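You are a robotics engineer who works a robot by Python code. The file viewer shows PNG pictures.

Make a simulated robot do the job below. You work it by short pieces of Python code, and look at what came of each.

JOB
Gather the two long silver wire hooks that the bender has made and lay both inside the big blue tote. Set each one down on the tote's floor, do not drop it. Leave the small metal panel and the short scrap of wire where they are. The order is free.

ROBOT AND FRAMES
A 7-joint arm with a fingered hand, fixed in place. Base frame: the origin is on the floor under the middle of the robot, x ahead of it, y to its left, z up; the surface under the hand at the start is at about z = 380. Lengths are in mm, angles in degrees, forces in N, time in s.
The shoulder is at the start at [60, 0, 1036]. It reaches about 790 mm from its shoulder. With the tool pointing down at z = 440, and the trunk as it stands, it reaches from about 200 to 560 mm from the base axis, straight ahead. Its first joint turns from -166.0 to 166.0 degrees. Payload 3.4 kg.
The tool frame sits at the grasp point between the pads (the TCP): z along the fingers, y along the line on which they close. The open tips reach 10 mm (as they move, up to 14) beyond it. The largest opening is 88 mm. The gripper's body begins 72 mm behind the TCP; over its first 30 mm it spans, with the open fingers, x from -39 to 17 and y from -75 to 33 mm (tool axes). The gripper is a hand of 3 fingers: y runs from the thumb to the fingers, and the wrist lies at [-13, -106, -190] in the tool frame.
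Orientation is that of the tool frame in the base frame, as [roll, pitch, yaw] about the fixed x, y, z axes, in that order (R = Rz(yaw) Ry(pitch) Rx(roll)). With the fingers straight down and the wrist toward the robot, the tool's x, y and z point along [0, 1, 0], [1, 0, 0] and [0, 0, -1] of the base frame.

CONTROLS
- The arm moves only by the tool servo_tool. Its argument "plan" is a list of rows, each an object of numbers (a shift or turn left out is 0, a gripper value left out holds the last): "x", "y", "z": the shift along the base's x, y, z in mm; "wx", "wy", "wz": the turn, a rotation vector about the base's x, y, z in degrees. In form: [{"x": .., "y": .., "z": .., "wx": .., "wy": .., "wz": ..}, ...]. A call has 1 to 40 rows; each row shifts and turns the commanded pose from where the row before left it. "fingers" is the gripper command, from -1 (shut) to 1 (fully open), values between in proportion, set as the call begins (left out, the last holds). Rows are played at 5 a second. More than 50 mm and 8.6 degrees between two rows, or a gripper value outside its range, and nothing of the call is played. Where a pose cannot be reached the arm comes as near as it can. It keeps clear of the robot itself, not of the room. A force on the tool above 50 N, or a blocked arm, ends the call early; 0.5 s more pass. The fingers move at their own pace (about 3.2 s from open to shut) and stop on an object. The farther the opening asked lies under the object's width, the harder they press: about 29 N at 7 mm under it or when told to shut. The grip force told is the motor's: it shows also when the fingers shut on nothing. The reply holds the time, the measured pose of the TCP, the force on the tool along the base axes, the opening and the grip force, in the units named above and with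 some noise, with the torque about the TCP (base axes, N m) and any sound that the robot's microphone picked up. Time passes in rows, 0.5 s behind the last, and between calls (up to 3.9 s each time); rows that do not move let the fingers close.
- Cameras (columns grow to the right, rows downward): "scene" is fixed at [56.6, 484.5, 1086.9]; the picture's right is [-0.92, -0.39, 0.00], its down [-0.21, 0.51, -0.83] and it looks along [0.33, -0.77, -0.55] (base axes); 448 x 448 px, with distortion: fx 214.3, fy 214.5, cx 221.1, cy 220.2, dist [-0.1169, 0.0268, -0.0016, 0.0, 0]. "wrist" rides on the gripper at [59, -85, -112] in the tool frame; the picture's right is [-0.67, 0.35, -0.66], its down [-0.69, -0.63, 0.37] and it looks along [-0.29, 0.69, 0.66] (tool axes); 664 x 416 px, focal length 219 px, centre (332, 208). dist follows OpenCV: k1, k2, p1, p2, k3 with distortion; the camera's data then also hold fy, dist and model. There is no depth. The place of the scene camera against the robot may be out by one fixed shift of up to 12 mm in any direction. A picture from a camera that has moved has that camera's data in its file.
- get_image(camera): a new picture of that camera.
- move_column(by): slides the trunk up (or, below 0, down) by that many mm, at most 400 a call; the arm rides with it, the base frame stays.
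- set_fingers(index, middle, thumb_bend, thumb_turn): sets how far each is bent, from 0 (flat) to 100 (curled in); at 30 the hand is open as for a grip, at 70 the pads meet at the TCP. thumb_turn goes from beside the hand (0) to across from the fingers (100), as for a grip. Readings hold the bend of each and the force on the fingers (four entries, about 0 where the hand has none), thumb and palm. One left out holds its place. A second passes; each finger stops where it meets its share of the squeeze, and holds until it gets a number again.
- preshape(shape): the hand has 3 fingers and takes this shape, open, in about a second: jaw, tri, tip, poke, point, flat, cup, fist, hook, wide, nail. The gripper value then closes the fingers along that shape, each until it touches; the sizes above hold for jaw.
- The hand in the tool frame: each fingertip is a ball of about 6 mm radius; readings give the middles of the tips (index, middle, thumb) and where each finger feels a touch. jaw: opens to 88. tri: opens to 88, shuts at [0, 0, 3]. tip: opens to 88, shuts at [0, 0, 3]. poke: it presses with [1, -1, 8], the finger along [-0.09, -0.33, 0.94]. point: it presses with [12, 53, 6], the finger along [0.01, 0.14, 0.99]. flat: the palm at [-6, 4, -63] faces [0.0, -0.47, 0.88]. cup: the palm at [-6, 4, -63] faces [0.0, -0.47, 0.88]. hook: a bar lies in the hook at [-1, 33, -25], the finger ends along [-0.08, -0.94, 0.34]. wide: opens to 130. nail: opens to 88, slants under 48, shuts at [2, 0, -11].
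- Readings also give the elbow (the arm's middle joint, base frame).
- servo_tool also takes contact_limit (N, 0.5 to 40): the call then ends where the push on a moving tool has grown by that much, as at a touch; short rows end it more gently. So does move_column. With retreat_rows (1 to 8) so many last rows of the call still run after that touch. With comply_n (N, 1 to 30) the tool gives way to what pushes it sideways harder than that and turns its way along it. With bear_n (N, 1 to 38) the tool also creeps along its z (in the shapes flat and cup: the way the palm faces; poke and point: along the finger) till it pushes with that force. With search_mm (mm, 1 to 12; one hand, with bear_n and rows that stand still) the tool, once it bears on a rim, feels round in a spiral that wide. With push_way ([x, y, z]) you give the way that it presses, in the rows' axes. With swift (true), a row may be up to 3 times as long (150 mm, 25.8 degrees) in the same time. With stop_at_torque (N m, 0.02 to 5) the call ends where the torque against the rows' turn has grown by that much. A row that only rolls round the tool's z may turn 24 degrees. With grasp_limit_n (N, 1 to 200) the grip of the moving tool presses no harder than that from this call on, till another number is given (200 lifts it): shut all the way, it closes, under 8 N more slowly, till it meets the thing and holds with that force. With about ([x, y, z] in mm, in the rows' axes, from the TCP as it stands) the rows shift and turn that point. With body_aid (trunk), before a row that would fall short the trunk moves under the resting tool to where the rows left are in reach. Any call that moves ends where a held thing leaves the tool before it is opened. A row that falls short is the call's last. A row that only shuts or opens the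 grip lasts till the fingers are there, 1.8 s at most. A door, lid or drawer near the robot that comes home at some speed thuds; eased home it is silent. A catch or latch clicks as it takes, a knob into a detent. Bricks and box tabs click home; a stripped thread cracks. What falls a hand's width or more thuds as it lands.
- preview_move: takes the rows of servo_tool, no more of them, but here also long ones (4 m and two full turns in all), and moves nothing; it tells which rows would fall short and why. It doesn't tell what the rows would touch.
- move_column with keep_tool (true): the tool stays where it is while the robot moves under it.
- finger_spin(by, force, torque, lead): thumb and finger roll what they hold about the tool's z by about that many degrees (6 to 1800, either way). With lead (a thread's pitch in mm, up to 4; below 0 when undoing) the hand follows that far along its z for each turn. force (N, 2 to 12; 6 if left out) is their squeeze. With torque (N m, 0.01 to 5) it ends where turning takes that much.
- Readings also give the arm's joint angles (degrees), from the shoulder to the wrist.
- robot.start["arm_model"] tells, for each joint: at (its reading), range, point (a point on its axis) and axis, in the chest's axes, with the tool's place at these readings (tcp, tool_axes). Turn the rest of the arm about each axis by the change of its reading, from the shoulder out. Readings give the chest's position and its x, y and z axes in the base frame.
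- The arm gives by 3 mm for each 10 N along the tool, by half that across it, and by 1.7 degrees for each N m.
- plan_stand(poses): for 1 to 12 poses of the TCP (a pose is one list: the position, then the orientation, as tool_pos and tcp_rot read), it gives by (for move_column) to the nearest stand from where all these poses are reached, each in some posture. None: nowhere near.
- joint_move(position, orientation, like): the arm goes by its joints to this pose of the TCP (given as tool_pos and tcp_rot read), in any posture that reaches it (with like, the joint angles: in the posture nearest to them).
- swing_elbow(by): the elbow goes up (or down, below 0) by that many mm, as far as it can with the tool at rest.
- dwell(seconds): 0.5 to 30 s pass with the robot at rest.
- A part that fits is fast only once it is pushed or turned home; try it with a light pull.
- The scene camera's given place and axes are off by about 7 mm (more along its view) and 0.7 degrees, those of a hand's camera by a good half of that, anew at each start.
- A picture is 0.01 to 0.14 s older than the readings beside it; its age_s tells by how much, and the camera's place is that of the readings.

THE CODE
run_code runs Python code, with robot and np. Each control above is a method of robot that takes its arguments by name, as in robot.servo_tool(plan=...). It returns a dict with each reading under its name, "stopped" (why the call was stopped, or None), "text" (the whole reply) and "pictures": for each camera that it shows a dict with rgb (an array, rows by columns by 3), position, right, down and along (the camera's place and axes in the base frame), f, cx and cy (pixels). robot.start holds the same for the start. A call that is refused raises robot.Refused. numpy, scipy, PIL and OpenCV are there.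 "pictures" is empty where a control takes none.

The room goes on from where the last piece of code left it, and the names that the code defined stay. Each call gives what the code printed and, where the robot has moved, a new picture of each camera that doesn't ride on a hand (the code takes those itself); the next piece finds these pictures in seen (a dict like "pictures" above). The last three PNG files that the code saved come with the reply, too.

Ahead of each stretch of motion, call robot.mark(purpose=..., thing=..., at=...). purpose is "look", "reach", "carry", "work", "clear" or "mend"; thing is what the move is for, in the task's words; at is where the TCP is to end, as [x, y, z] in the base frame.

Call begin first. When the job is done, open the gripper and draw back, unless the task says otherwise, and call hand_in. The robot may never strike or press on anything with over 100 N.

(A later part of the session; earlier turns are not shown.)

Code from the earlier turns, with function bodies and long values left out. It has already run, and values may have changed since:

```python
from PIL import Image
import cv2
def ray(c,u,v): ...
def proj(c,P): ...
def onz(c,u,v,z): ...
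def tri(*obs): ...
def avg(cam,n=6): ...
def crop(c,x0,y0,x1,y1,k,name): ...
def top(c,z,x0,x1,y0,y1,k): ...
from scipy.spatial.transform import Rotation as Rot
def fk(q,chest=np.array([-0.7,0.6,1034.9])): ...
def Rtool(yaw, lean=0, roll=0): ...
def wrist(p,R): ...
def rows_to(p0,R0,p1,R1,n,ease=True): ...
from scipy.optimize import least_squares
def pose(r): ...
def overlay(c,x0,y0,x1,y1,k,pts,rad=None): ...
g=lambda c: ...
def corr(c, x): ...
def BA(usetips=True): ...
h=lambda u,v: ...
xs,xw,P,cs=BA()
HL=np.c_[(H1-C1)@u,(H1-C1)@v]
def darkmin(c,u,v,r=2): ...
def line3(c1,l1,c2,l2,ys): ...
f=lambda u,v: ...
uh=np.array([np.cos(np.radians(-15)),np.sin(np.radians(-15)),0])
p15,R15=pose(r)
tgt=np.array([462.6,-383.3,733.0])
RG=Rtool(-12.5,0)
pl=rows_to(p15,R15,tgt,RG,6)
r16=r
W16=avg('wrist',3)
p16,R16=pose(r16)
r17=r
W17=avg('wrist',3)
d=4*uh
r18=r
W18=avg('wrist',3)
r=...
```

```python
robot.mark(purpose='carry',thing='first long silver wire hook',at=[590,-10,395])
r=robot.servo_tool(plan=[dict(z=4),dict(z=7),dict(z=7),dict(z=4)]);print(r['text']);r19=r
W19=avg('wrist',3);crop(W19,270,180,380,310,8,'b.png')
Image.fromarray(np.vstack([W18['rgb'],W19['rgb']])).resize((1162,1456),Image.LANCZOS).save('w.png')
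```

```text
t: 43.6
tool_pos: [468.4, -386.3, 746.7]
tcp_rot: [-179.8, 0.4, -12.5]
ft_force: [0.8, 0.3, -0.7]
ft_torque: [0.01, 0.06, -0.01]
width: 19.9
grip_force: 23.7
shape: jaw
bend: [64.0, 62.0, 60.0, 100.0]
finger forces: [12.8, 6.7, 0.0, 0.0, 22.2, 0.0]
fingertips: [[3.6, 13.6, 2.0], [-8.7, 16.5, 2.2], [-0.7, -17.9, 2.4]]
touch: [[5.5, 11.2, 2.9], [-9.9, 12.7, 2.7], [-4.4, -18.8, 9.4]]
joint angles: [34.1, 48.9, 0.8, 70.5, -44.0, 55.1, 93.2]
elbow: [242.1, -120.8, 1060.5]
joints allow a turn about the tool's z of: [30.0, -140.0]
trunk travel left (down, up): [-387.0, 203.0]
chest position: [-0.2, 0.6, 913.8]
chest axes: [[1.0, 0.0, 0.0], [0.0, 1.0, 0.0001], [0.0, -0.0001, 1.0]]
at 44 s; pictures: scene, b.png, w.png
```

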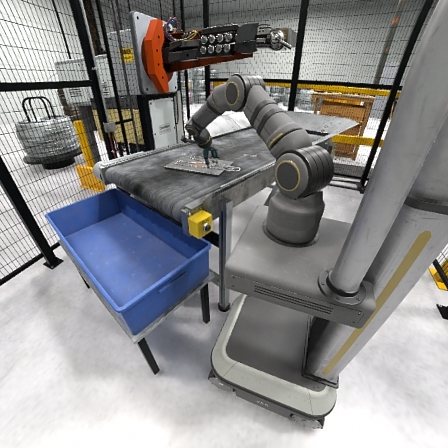

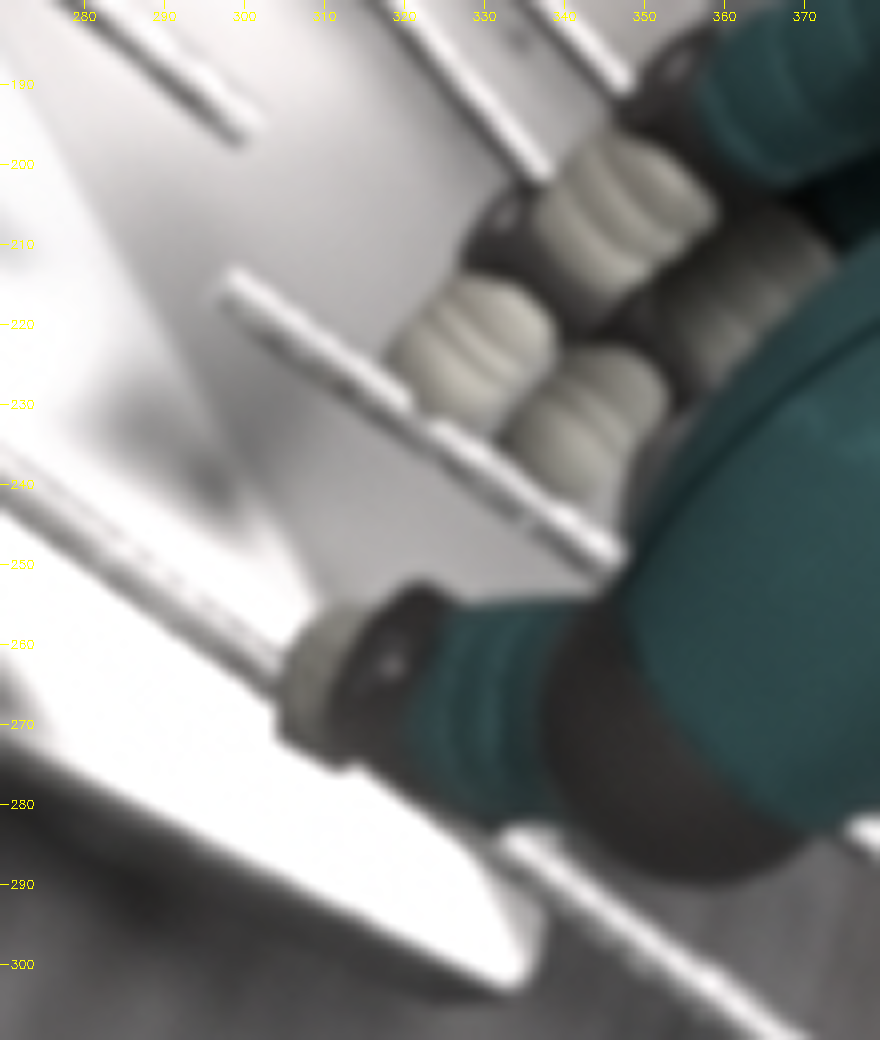

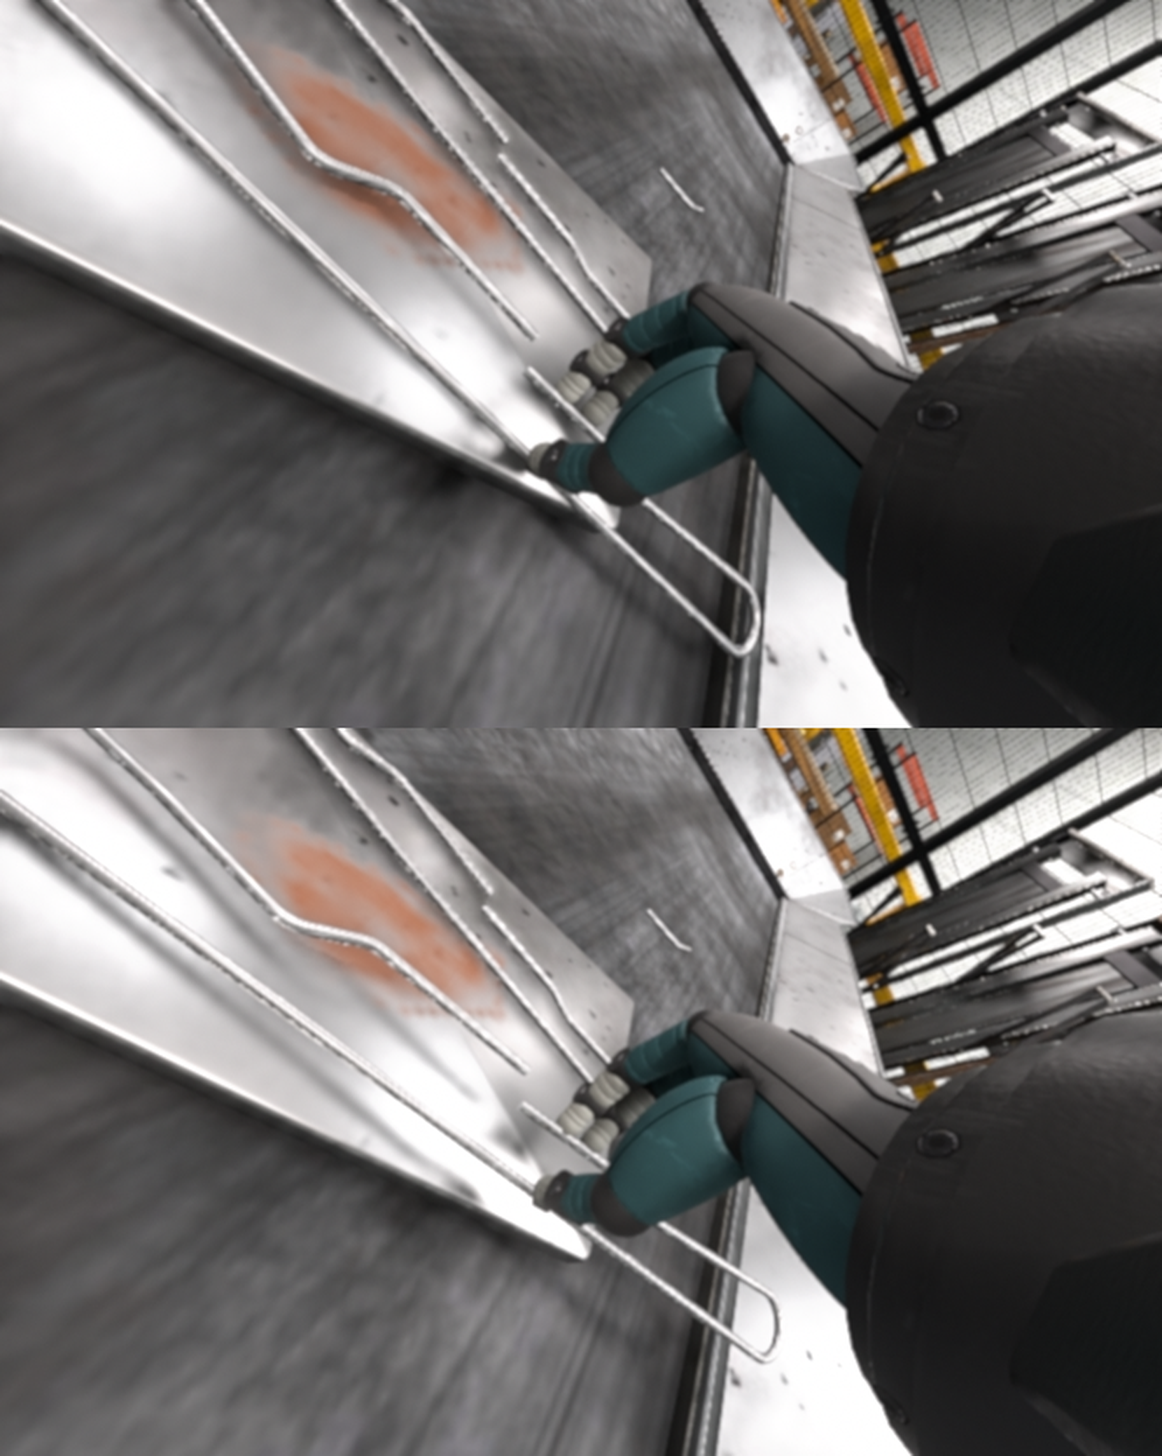

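```python
H3=np.c_[HL,np.zeros(len(HL))]   # x along, y toward legs, z down (like the tool)
def dens(H,n=40): return np.vstack([np.linspace(a,b,max(2,int(np.linalg.norm(b-a)*4))) for a,b in zip(H[:-1],H[1:])])
HD=dens(H3)
def fit_hook(W,r,pts,on,x0=(30,0,5,0,0,0)):
    c=corr(W,xw);p,R=pose(r)
    def T(x,H): return p+R.apply(Rot.from_euler('xyz',x[3:],degrees=True).apply(H)+x[:3])
    def res(x):
        o=[]
        for i,q in pts.items(): o+=list((proj(c,T(x,H3[i]))-q)*(1 if i in (0,19) else .5))
        uv=proj(c,T(x,HD))
        for q in on:
            j=np.linalg.norm(uv-q,axis=1).argmin();j=min(max(j,2),len(uv)-3);t=uv[j+2]-uv[j-2];t/=np.linalg.norm(t);e=uv[j]-q;o.append(e[0]*t[1]-e[1]*t[0])
        return np.array(o)
    s=least_squares(res,np.array(x0,float),diff_step=None,x_scale=1.0)
    print('in tool',s.x.round(1),'rms',np.sqrt(np.mean(s.fun**2)).round(2),'CoM',T(s.x,[0,0,0]).round(1),'near',T(s.x,H3[6]).round(1),'far',T(s.x,H3[11]).round(1),T(s.x,H3[14]).round(1))
    return s.x
q=lambda u,v,o=0:(u/1.75-.2,(v-o)/1.75-.2)
x18=fit_hook(W18,r18,{19:(305,192.7),0:(301,210.5),18:q(395,190),17:q(312,157)},[q(40,0),(280,241),(299,258),(332,286),q(720,640),(344,251),q(735,568),q(759,620)])
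x19=fit_hook(W19,r19,{19:(300.5,196),0:(297.5,215),18:q(372,942,728),17:q(283,918,728)},[q(0,800,728),(270,239.5),(303,263.5),(335,287),q(745,1350,728),(347,250),q(750,1281,728),q(776,1328,728)])
```

```text
in tool [ 32.   -0.1   8.6 -14.5  -0.6   2. ] rms 1.06 CoM [ 500.8 -393.6  717.8] near [ 320.  -345.4  720.3] far [ 676.9 -427.7  712.2] [ 674.  -450.8  718.1]
in tool [ 31.6  -3.2  12.2 -15.1  -4.4  -2.5] rms 0.71 CoM [ 499.8 -389.9  734.3] near [ 316.2 -357.4  750. ] far [ 677.4 -408.7  716. ] [ 676.9 -432.1  721.8]
at 44 s; pictures: none, as the robot has not moved
```

```python
r=robot.servo_tool(plan=[dict(z=4),dict(z=6),dict(z=6),dict(z=4)]);print(r['text']);r20=r
W20=avg('wrist',3);crop(W20,270,180,380,310,8,'b.png')
Image.fromarray(np.vstack([W19['rgb'],W20['rgb']])).resize((1162,1456),Image.LANCZOS).save('w.png')
```

```text
t: 44.8
tool_pos: [470.2, -386.2, 766.0]
tcp_rot: [-179.9, 0.5, -12.5]
ft_force: [0.0, 0.2, -0.7]
ft_torque: [0.03, 0.02, 0.0]
width: 19.1
grip_force: 24.1
shape: jaw
bend: [62.0, 62.0, 59.0, 100.0]
finger forces: [12.1, 6.8, 0.1, 0.1, 19.9, 0.1]
fingertips: [[5.9, 14.6, 3.8], [-8.7, 16.5, 2.2], [0.6, -18.2, 2.3]]
touch: [[4.7, 11.9, 3.6], [-8.5, 13.3, 3.7], [-3.8, -19.3, 9.7]]
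joint angles: [34.3, 47.0, 1.0, 70.0, -43.1, 57.0, 91.2]
elbow: [237.1, -123.2, 1069.4]
joints allow a turn about the tool's z of: [30.0, -140.0]
trunk travel left (down, up): [-387.0, 203.0]
chest position: [-0.2, 0.6, 913.8]
chest axes: [[1.0, 0.0, 0.0], [0.0, 1.0, 0.0001], [0.0, -0.0001, 1.0]]
at 45 s; pictures: scene, b.png, w.png
```

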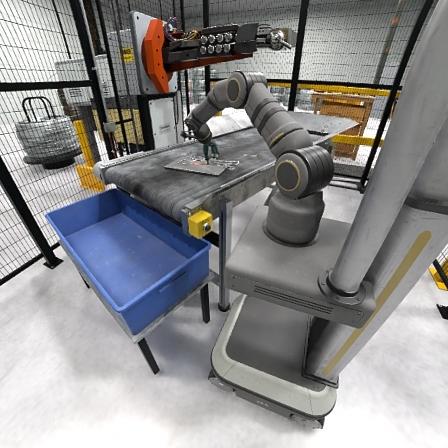

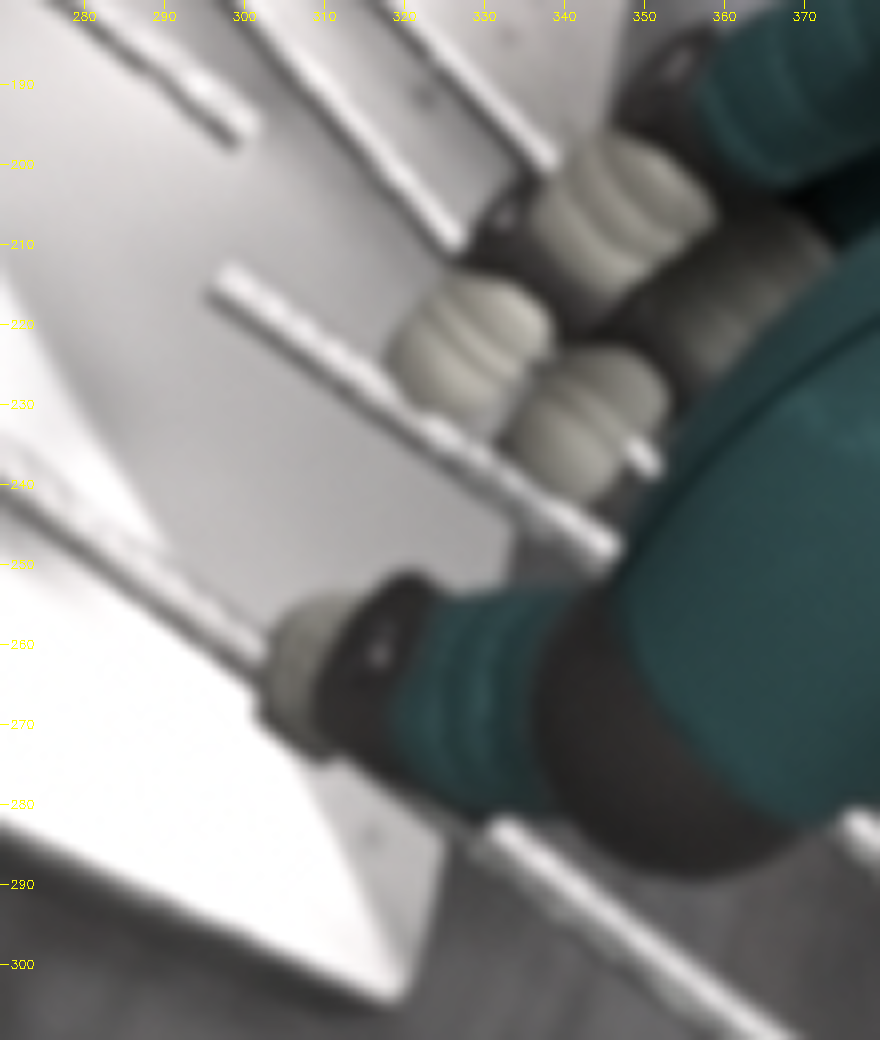

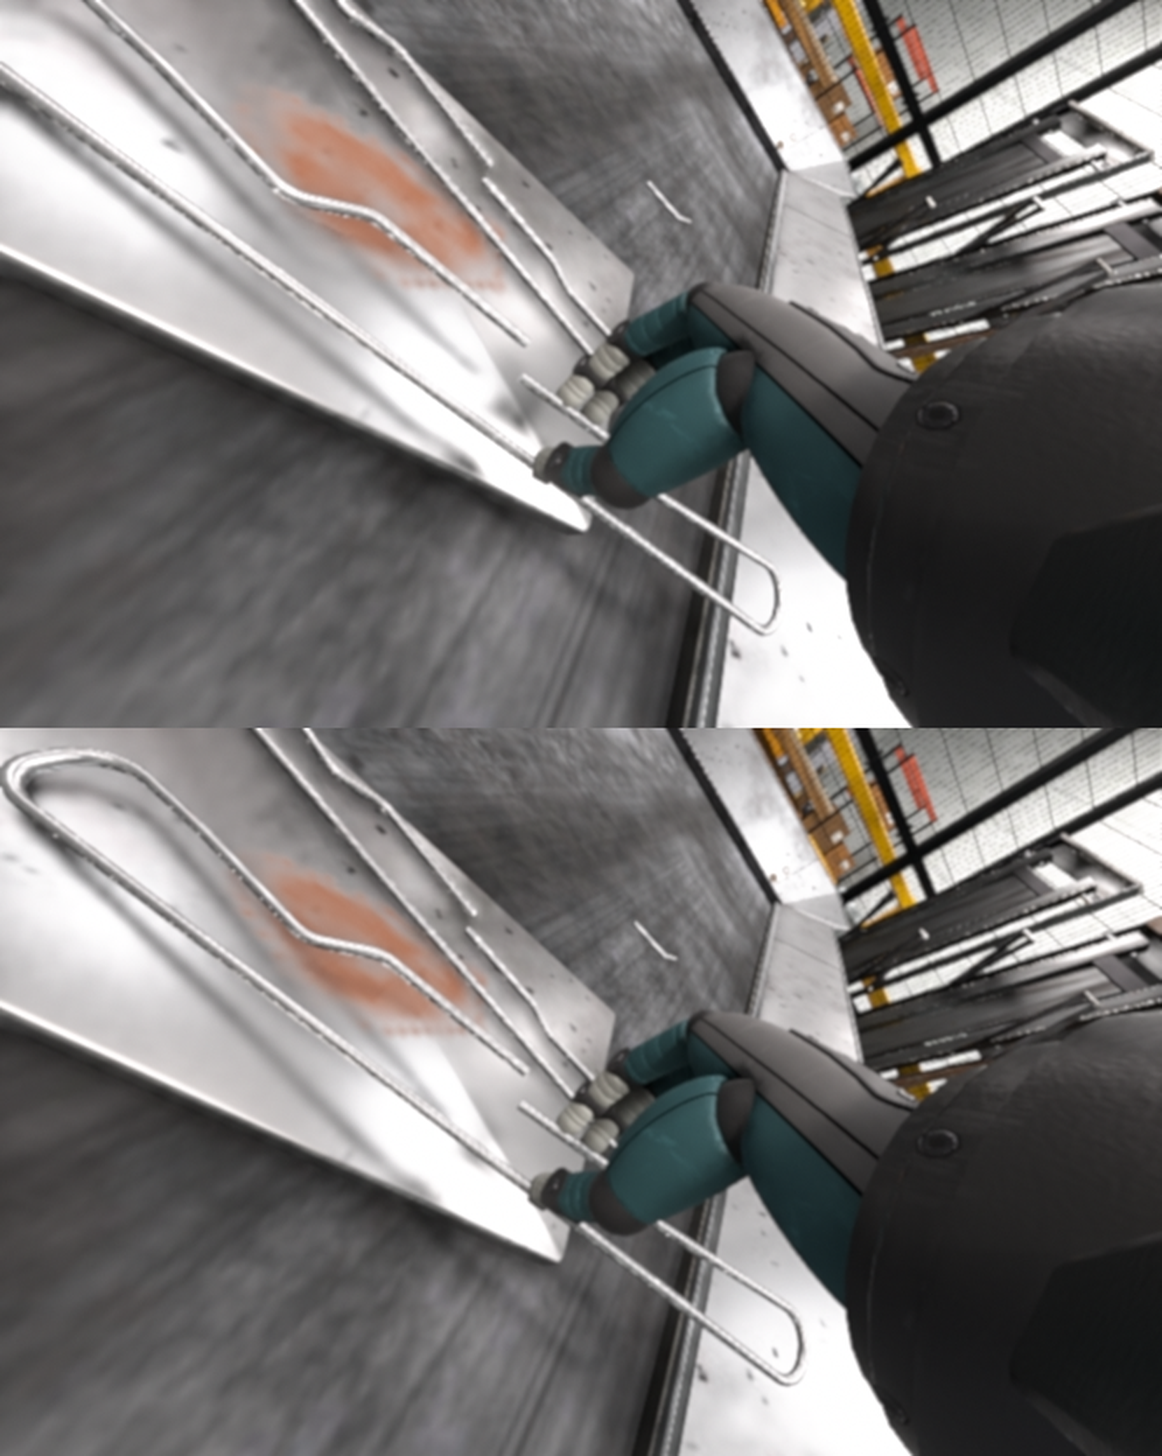

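```python
p20,R20=pose(r20)
tgt=p20+20*uh;tgt[2]=729
robot.mark(purpose='mend',thing='first long silver wire hook',at=[float(tgt[0]),float(tgt[1]),725])
r=robot.servo_tool(plan=rows_to(p20,R20,tgt,Rtool(-12.5,0),7));print(r['tool_pos'],r['ft_force'],r['stopped'],r.get('touch'))
r=robot.servo_tool(plan=[dict(z=-2),dict(z=-1.5),dict(z=-1)],contact_limit=2.5);print(r['text']);r21=r
W21=avg('wrist',3)
Image.fromarray(W21['rgb']).resize((1328,832),Image.LANCZOS).save('w.png')
```

```text
[488.0, -390.7, 729.5] [-0.1, -0.9, -1.7] None [[4.3, 12.3, 4.0], [-9.2, 11.6, 3.5], [-3.4, -19.3, 9.8]]
t: 48.0
tool_pos: [487.2, -391.6, 726.3]
tcp_rot: [-179.9, -0.2, -12.7]
ft_force: [-0.1, 0.5, -0.4]
ft_torque: [0.0, 0.01, -0.04]
width: 19.0
grip_force: 24.0
shape: jaw
bend: [62.0, 61.0, 59.0, 100.0]
finger forces: [13.7, 5.6, 0.0, 0.1, 21.0, 0.0]
fingertips: [[5.9, 14.6, 3.8], [-8.7, 16.5, 2.2], [1.9, -18.0, 2.1]]
touch: [[4.5, 12.2, 2.6], [-8.4, 12.9, 3.3], [-1.7, -18.6, 8.7]]
joint angles: [33.1, 55.1, 0.1, 63.4, -43.1, 55.5, 93.1]
elbow: [253.4, -125.8, 1035.2]
joints allow a turn about the tool's z of: [20.0, -130.0]
trunk travel left (down, up): [-387.0, 203.0]
chest position: [-0.2, 0.6, 913.7]
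chest axes: [[1.0, 0.0, 0.0], [0.0, 1.0, 0.0001], [0.0, -0.0001, 1.0]]
stopped in row 3: the force on the tool changed by as much as was asked; the commanded pose now lies on the row's line, as far along as the tool got
at 48 s; pictures: scene, w.png
```

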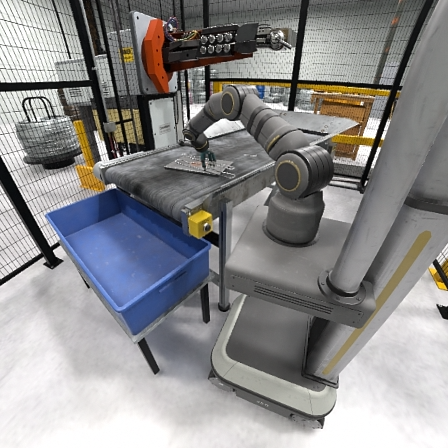

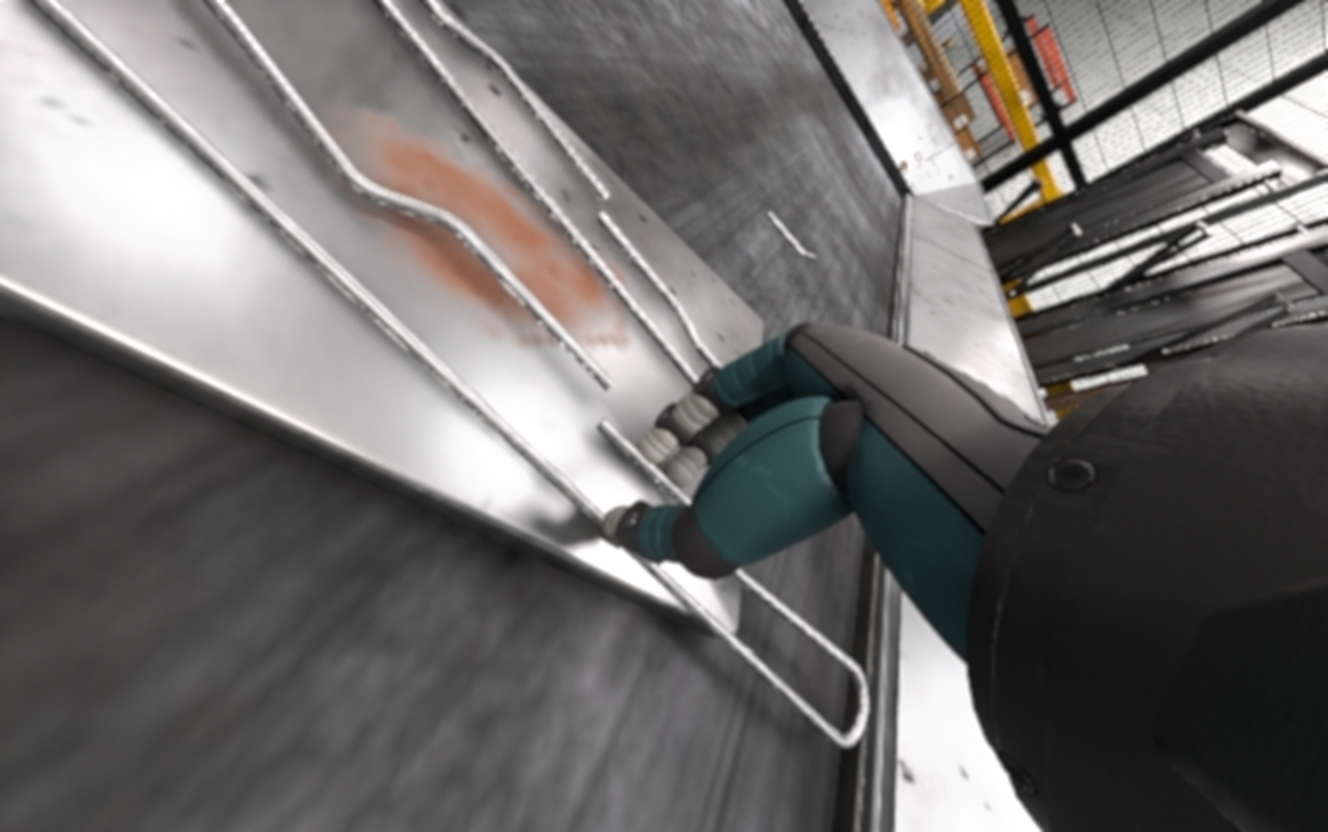

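```python
p21,R21=pose(r21)
tgt=p21+R21.apply([27,3,0]);tgt[2]=730
robot.mark(purpose='mend',thing='first long silver wire hook',at=[float(tgt[0]),float(tgt[1]),724])
pl=[dict(z=.2),dict(z=.2),dict(z=.3),dict(z=.8),dict(z=1.5)]+rows_to(p21+[0,0,3],R21,tgt,R21,5)
r=robot.servo_tool(plan=pl,fingers=0.36);print(r['text']);r22=r
W22=avg('wrist',4);p22,R22=pose(r22)
crop(W22,270,180,380,310,8,'a.png')
def tipview(W,r,z,name):
    p,R=pose(r);x1=round(p[0])+80;y1=round(p[1])+70
    im=top(corr(W,xw),z,x1-160,x1,y1-140,y1,7)
    for t in p+R.apply(r['fingertips']):
        print(t.round(1)); cv2.circle(im,(int((y1-t[1])*7),int((x1-t[0])*7)),42,(255,0,0),1)
    Image.fromarray(im).save(name)
tipview(W22,r22,715.5,'t.png')
```

```text
t: 51.7
tool_pos: [515.1, -399.2, 729.0]
tcp_rot: [-179.9, -0.2, -12.7]
ft_force: [-0.3, -0.4, 0.5]
ft_torque: [0.02, -0.03, 0.0]
width: 58.1
grip_force: 0.1
shape: jaw
bend: [43.0, 43.0, 44.0, 99.0]
finger forces: [0.0, 0.0, 0.0, 0.0, 0.0, 0.0]
fingertips: [[4.1, 36.5, 3.1], [-10.0, 35.6, 2.9], [0.6, -37.2, 2.2]]
joint angles: [32.8, 63.2, 1.2, 48.2, -41.3, 61.6, 88.4]
elbow: [267.9, -137.6, 999.6]
joints allow a turn about the tool's z of: [10.0, -120.0]
trunk travel left (down, up): [-387.0, 203.0]
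chest position: [-0.2, 0.6, 913.8]
chest axes: [[1.0, 0.0, 0.0], [0.0, 1.0, 0.0001], [0.0, -0.0001, 1.0]]
[ 511.1 -435.7  725.9]
[ 497.5 -431.7  726. ]
[ 523.9 -363.   726.9]
at 52 s; pictures: scene, a.png, t.png
```

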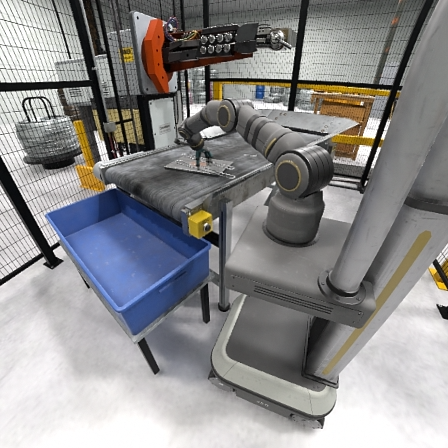

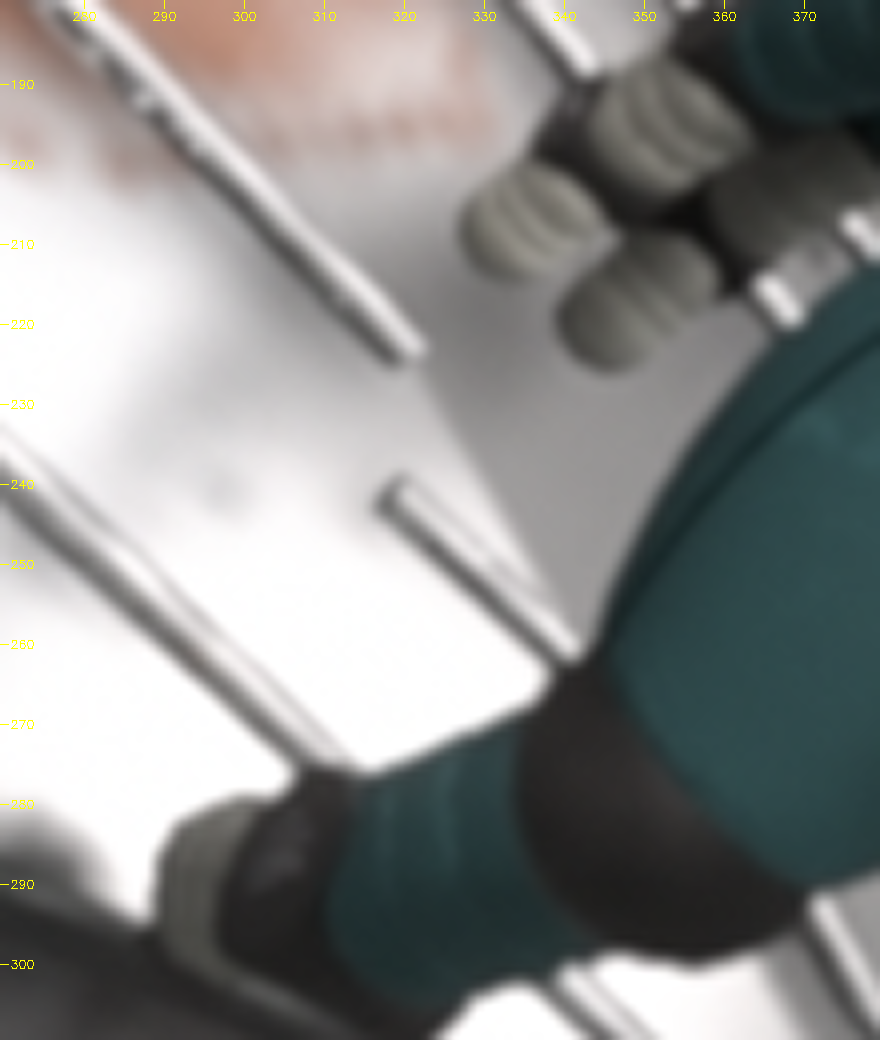

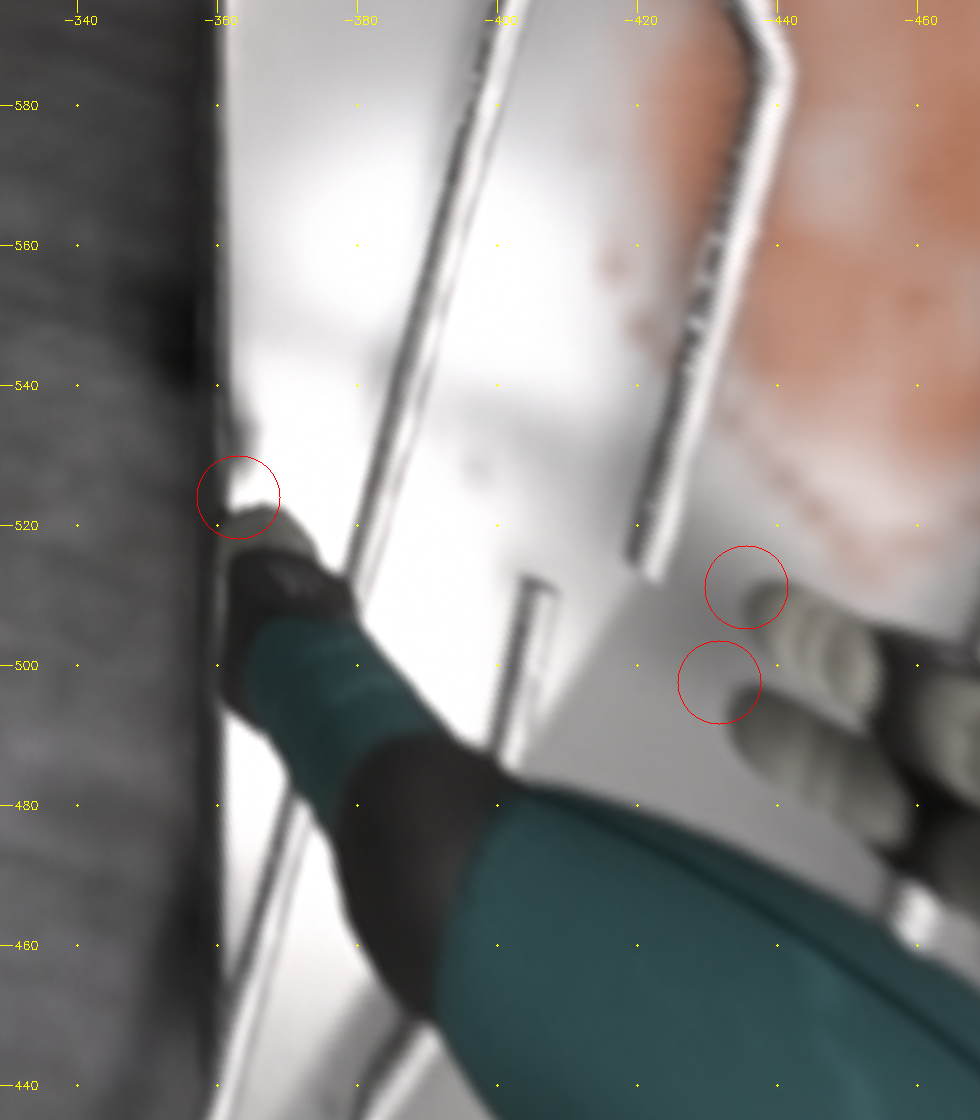

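```python
d=R22.apply([4.5,-0.5,0])
r=robot.servo_tool(plan=[dict(x=float(d[0]*.5),y=float(d[1]*.5),z=-1),dict(x=float(d[0]*.5),y=float(d[1]*.5),z=-1.5),dict(z=-1.5),dict(z=-1.5),dict(z=-1),dict(z=-1),dict(z=-1),dict(z=-1)],fingers=0.1,contact_limit=2.5);print(r['text']);r23=r
W23=avg('wrist',3);crop(W23,270,180,380,310,8,'a.png')
r=robot.servo_tool(plan=[{}]*5,fingers=-1,grasp_limit_n=9,bear_n=3,push_way=[0,0,-1]);print(r['text']);r24=r
W24=avg('wrist',3);crop(W24,270,180,380,310,8,'b.png')
```

```text
t: 54.0
tool_pos: [519.7, -400.5, 724.8]
tcp_rot: [179.9, -0.2, -12.7]
ft_force: [-0.5, -0.4, 2.1]
ft_torque: [-0.1, 0.01, 0.01]
width: 46.9
grip_force: 0.0
shape: jaw
bend: [48.0, 48.0, 50.0, 100.0]
finger forces: [0.0, 2.1, 0.0, 0.1, 0.0, 0.0]
fingertips: [[5.1, 29.8, 3.1], [-9.1, 29.4, 4.2], [0.3, -30.7, 1.8]]
touch: [-, [-7.8, 29.5, 11.0], -]
joint angles: [32.5, 65.4, 1.1, 45.3, -41.1, 62.1, 88.1]
elbow: [269.7, -134.7, 989.6]
joints allow a turn about the tool's z of: [10.0, -120.0]
trunk travel left (down, up): [-387.0, 203.0]
chest position: [-0.3, 0.7, 913.8]
chest axes: [[1.0, 0.0, 0.0001], [0.0, 1.0, 0.0], [-0.0001, 0.0, 1.0]]
stopped in row 8: the force on the tool changed by as much as was asked; the commanded pose now lies on the row's line, as far along as the tool got
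t: 56.5
tool_pos: [518.1, -398.6, 723.4]
tcp_rot: [-179.9, -0.3, -12.7]
ft_force: [0.2, -1.1, 3.1]
mean force: [-0.08, 0.42, 3.38]
ft_torque: [-0.04, 0.0, 0.01]
width: 32.9
grip_force: 4.8
shape: jaw
bend: [50.0, 64.0, 54.0, 100.0]
finger forces: [2.5, 1.4, 0.1, 0.0, 4.3, 0.0]
fingertips: [[5.2, 27.8, 2.9], [-8.9, 13.4, 2.0], [-0.3, -26.6, 2.8]]
touch: [[5.8, 24.0, 6.2], [-10.2, 9.2, 5.5], [0.8, -21.2, 4.7]]
joint angles: [32.5, 65.0, 1.1, 45.9, -41.1, 61.9, 88.3]
elbow: [272.5, -135.9, 990.8]
joints allow a turn about the tool's z of: [10.0, -120.0]
trunk travel left (down, up): [-387.0, 203.0]
chest position: [-0.4, 0.8, 913.8]
chest axes: [[1.0, 0.0, 0.0002], [0.0, 1.0, -0.0001], [-0.0002, 0.0001, 1.0]]
at 57 s; pictures: scene, a.png, b.png
```

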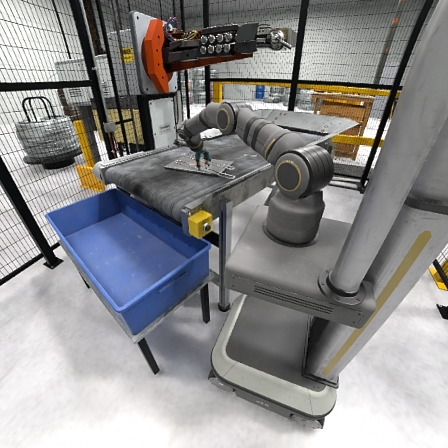

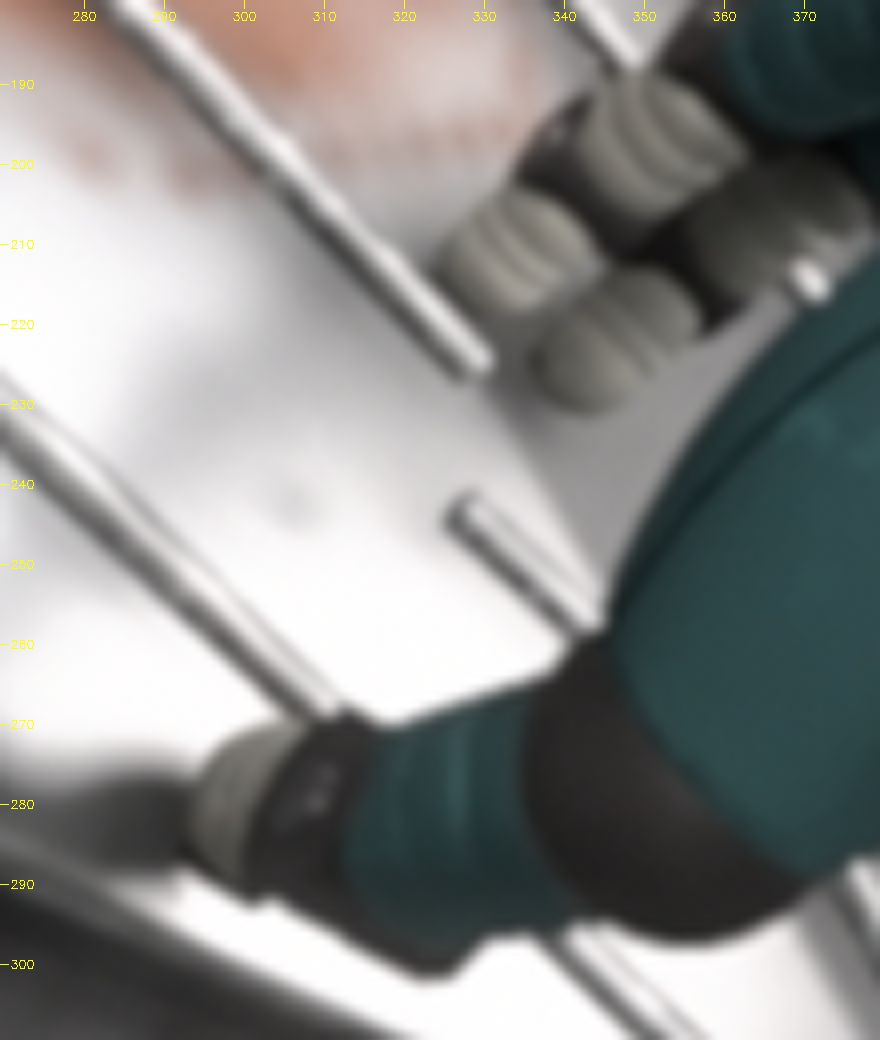

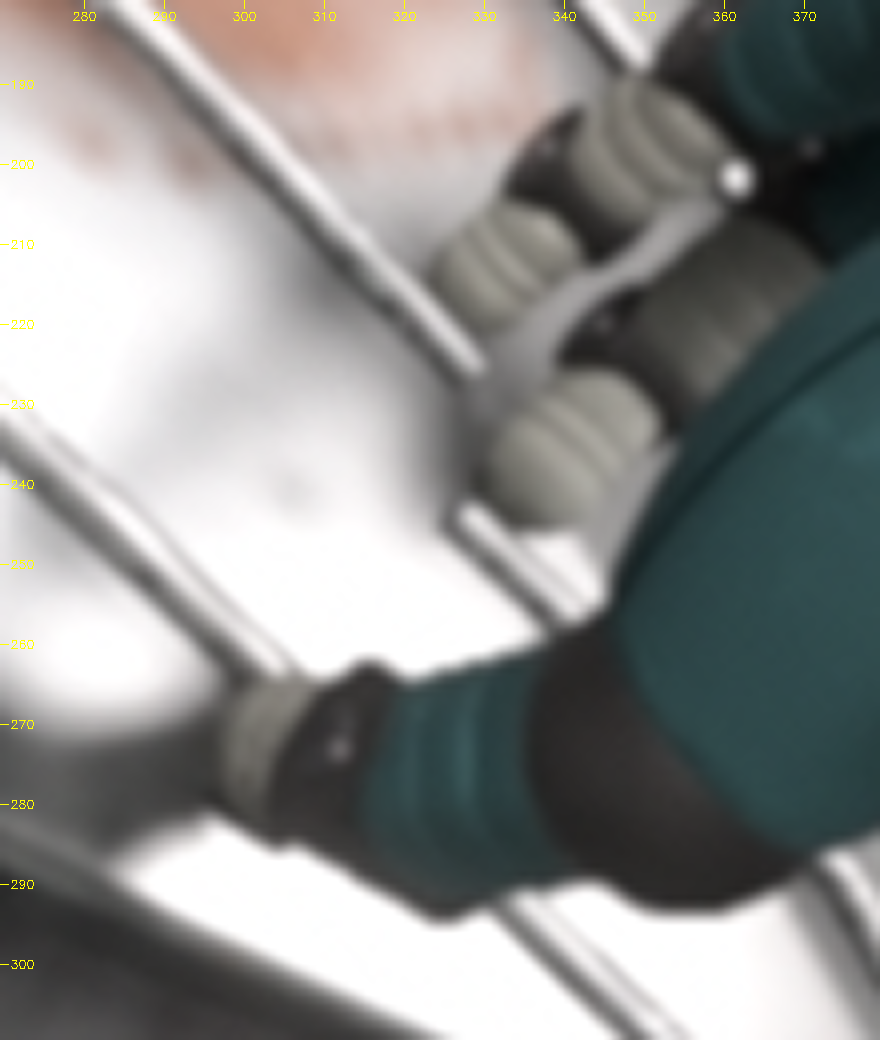

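```python
r=robot.servo_tool(plan=[{}]*7,fingers=-1,grasp_limit_n=24,bear_n=4,push_way=[0,0,-1]);print(r['text']);r25=r
W25=avg('wrist',3);crop(W25,270,180,380,310,8,'b.png')
```

```text
t: 58.1
tool_pos: [518.3, -398.6, 723.4]
tcp_rot: [-179.9, -0.3, -12.7]
ft_force: [-0.1, 0.0, 4.6]
mean force: [-0.08, 0.37, 3.57]
ft_torque: [0.04, -0.04, 0.0]
width: 32.8
grip_force: 5.2
shape: jaw
bend: [50.0, 64.0, 53.0, 100.0]
finger forces: [2.6, 1.2, 0.0, 0.1, 4.2, 0.0]
fingertips: [[5.2, 27.8, 2.9], [-10.1, 12.8, 2.5], [-0.3, -26.6, 2.8]]
touch: [[6.2, 24.2, 6.4], [-10.1, 8.8, 4.7], [-0.4, -21.8, 5.0]]
joint angles: [32.5, 65.1, 1.1, 45.8, -41.0, 61.9, 88.3]
elbow: [272.5, -135.9, 990.8]
joints allow a turn about the tool's z of: [10.0, -120.0]
trunk travel left (down, up): [-387.0, 203.0]
chest position: [-0.4, 0.8, 913.8]
chest axes: [[1.0, 0.0, 0.0003], [0.0, 1.0, -0.0001], [-0.0003, 0.0001, 1.0]]
at 58 s; pictures: scene, b.png
```

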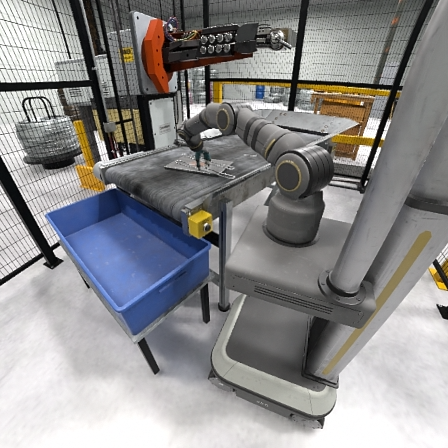

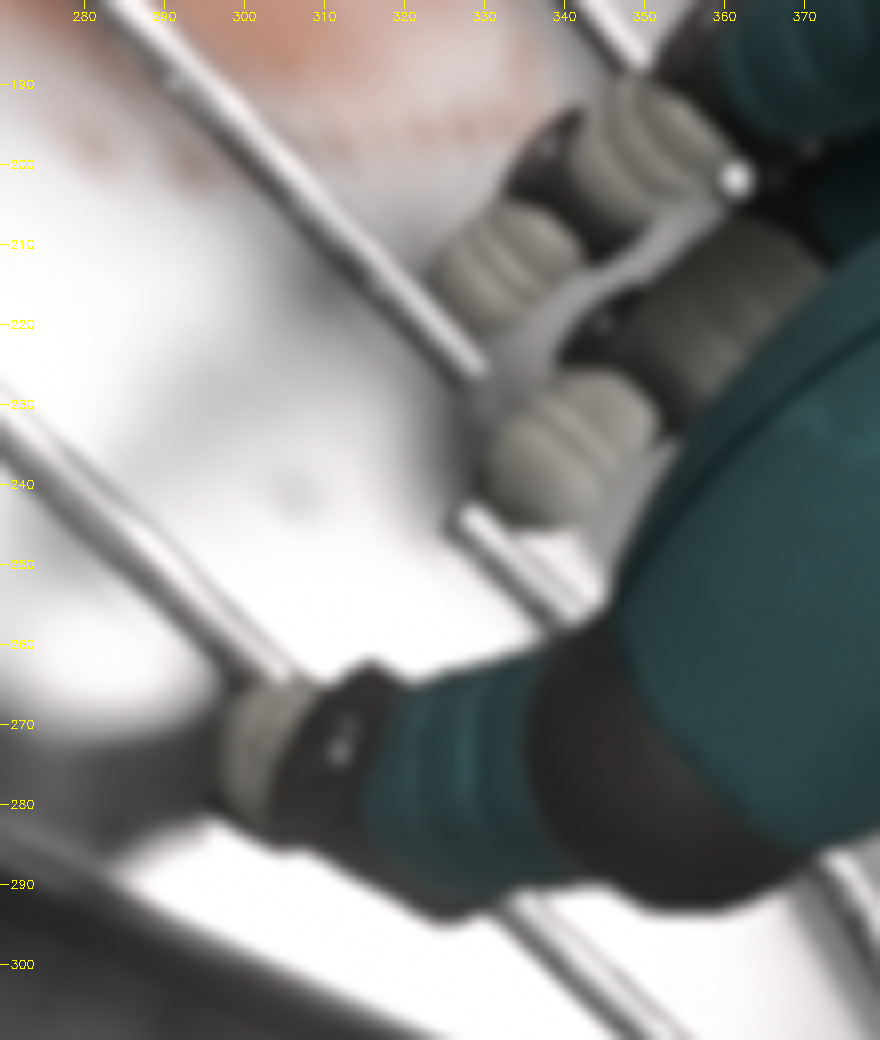

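```python
r=robot.servo_tool(plan=[dict(z=1),dict(z=1),dict(z=.7),{},{},{}],fingers=-1,grasp_limit_n=24);print(r['text']);r26=r
W26=avg('wrist',3);crop(W26,270,180,380,310,8,'b.png')
```

```text
t: 59.9
tool_pos: [519.2, -399.9, 728.0]
tcp_rot: [179.9, -0.4, -12.9]
ft_force: [-0.4, -0.5, 4.9]
mean force: [-0.17, 0.23, 4.57]
ft_torque: [-0.14, 0.04, -0.07]
width: 23.3
grip_force: 11.0
shape: jaw
bend: [55.0, 66.0, 57.0, 100.0]
finger forces: [6.7, 4.2, 0.0, 0.0, 6.6, 0.0]
fingertips: [[4.6, 22.6, 3.0], [-9.4, 9.2, 4.0], [0.2, -20.9, 1.8]]
touch: [[6.5, 21.4, 8.9], [-11.0, 8.8, 8.7], [-3.4, -21.8, 9.3]]
joint angles: [32.4, 65.0, 1.0, 45.4, -41.1, 62.3, 88.1]
elbow: [272.5, -135.9, 990.8]
joints allow a turn about the tool's z of: [10.0, -120.0]
trunk travel left (down, up): [-387.0, 203.0]
chest position: [-0.6, 0.9, 913.9]
chest axes: [[1.0, 0.0, 0.0004], [0.0, 1.0, -0.0003], [-0.0004, 0.0003, 1.0]]
at 60 s; pictures: scene, b.png
```

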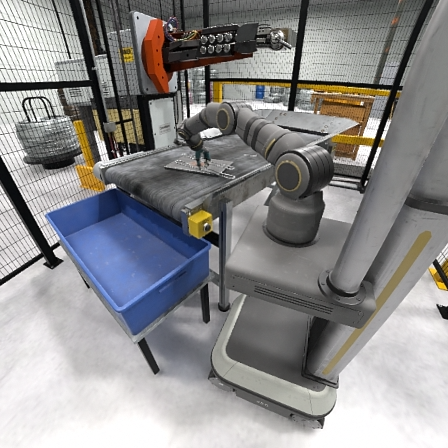

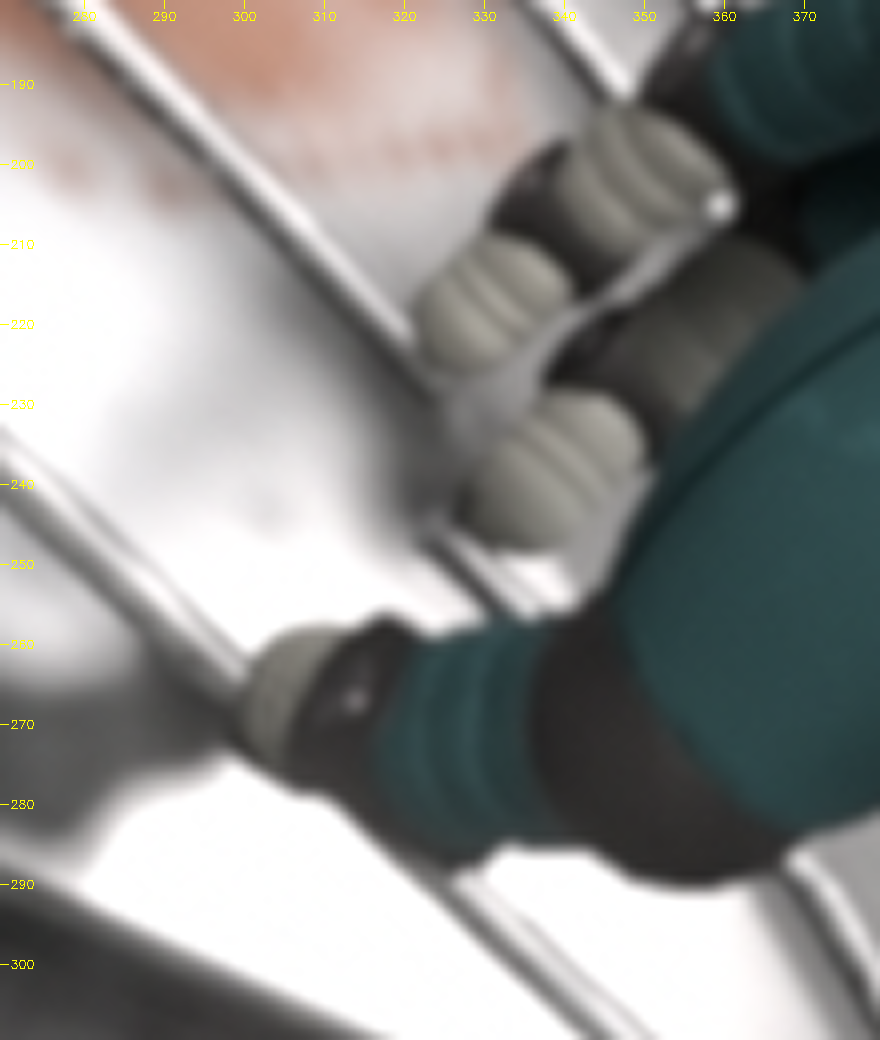

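```python
p26,R26=pose(r26)
x26=fit_hook(W25,r25,{19:(328.7,226.3),0:(326.7,243.8)},[(272,232.5),(303,262),(332,292),(360,319),(341,256),(290,186),(374,292)],x0=(1,-4,7,0,0,0))
p25,R25=pose(r25)
E=p25+R25.apply(Rot.from_euler('z',x26[5],degrees=True).apply([-163,-15.2-2.5,0])+x26[:3]);print(E)
robot.mark(purpose='mend',thing='first long silver wire hook',at=[float(E[0]),float(E[1]),715])
mid=p26+(E-p26)*.3;mid[2]=750
pl=[dict(z=1.5),dict(z=2),dict(z=6)]+rows_to(p26+[0,0,9.5],R26,mid,R26,4)
r=robot.servo_tool(plan=pl,fingers=0.6);print(r['tool_pos'],r['width'],r['stopped'])
r=robot.preshape(shape='tip')
cp,cR=pose(r);tg=E.copy();tg[2]=738
r=robot.servo_tool(plan=rows_to(cp,cR,tg,Rtool(-12,0),13),fingers=-0.66);print(r['text']);r27=r
W27=avg('wrist',4);crop(W27,270,180,390,320,7,'a.png')
tipview(W27,r27,716,'t.png')
Image.fromarray(W27['rgb']).resize((1328,832),Image.LANCZOS).save('w.png')
```

```text
in tool [ 0.6 -1.5  9.4 -0.2 -1.5  4.2] rms 0.84 CoM [ 519.3 -397.3  714. ] near [ 340.3 -342.7  718. ] far [ 694.3 -437.2  710.1] [ 690.2 -461.   710.1]
[ 368.4898394  -332.85461812  713.19995935]
[474.1, -379.1, 743.2] 70.3 None
t: 66.3
tool_pos: [367.6, -332.9, 741.9]
tcp_rot: [-179.9, -0.2, -12.1]
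ft_force: [0.3, 0.2, -0.5]
ft_torque: [0.01, 0.01, 0.0]
width: 14.5
grip_force: 0.0
shape: tip
bend: [63.0, 93.0, 64.0, 100.0]
finger forces: [0.0, 0.0, 0.0, 0.1, 0.0, 0.0]
fingertips: [[-0.1, 12.5, 2.8], [-7.5, -3.1, -40.5], [-0.3, -14.3, 2.5]]
joint angles: [28.3, 27.3, -8.3, 108.6, -50.6, 39.9, 105.7]
elbow: [186.3, -76.8, 1129.1]
joints allow a turn about the tool's z of: [120.0, -50.0]
trunk travel left (down, up): [-387.0, 203.0]
chest position: [-0.5, 0.8, 913.8]
chest axes: [[1.0, 0.0, 0.0003], [0.0, 1.0, -0.0001], [-0.0003, 0.0001, 1.0]]
[ 364.9 -345.1  739.1]
[ 360.8 -328.3  782.4]
[ 370.3 -318.9  739.4]
at 66 s; pictures: scene, a.png, t.png, w.png
```

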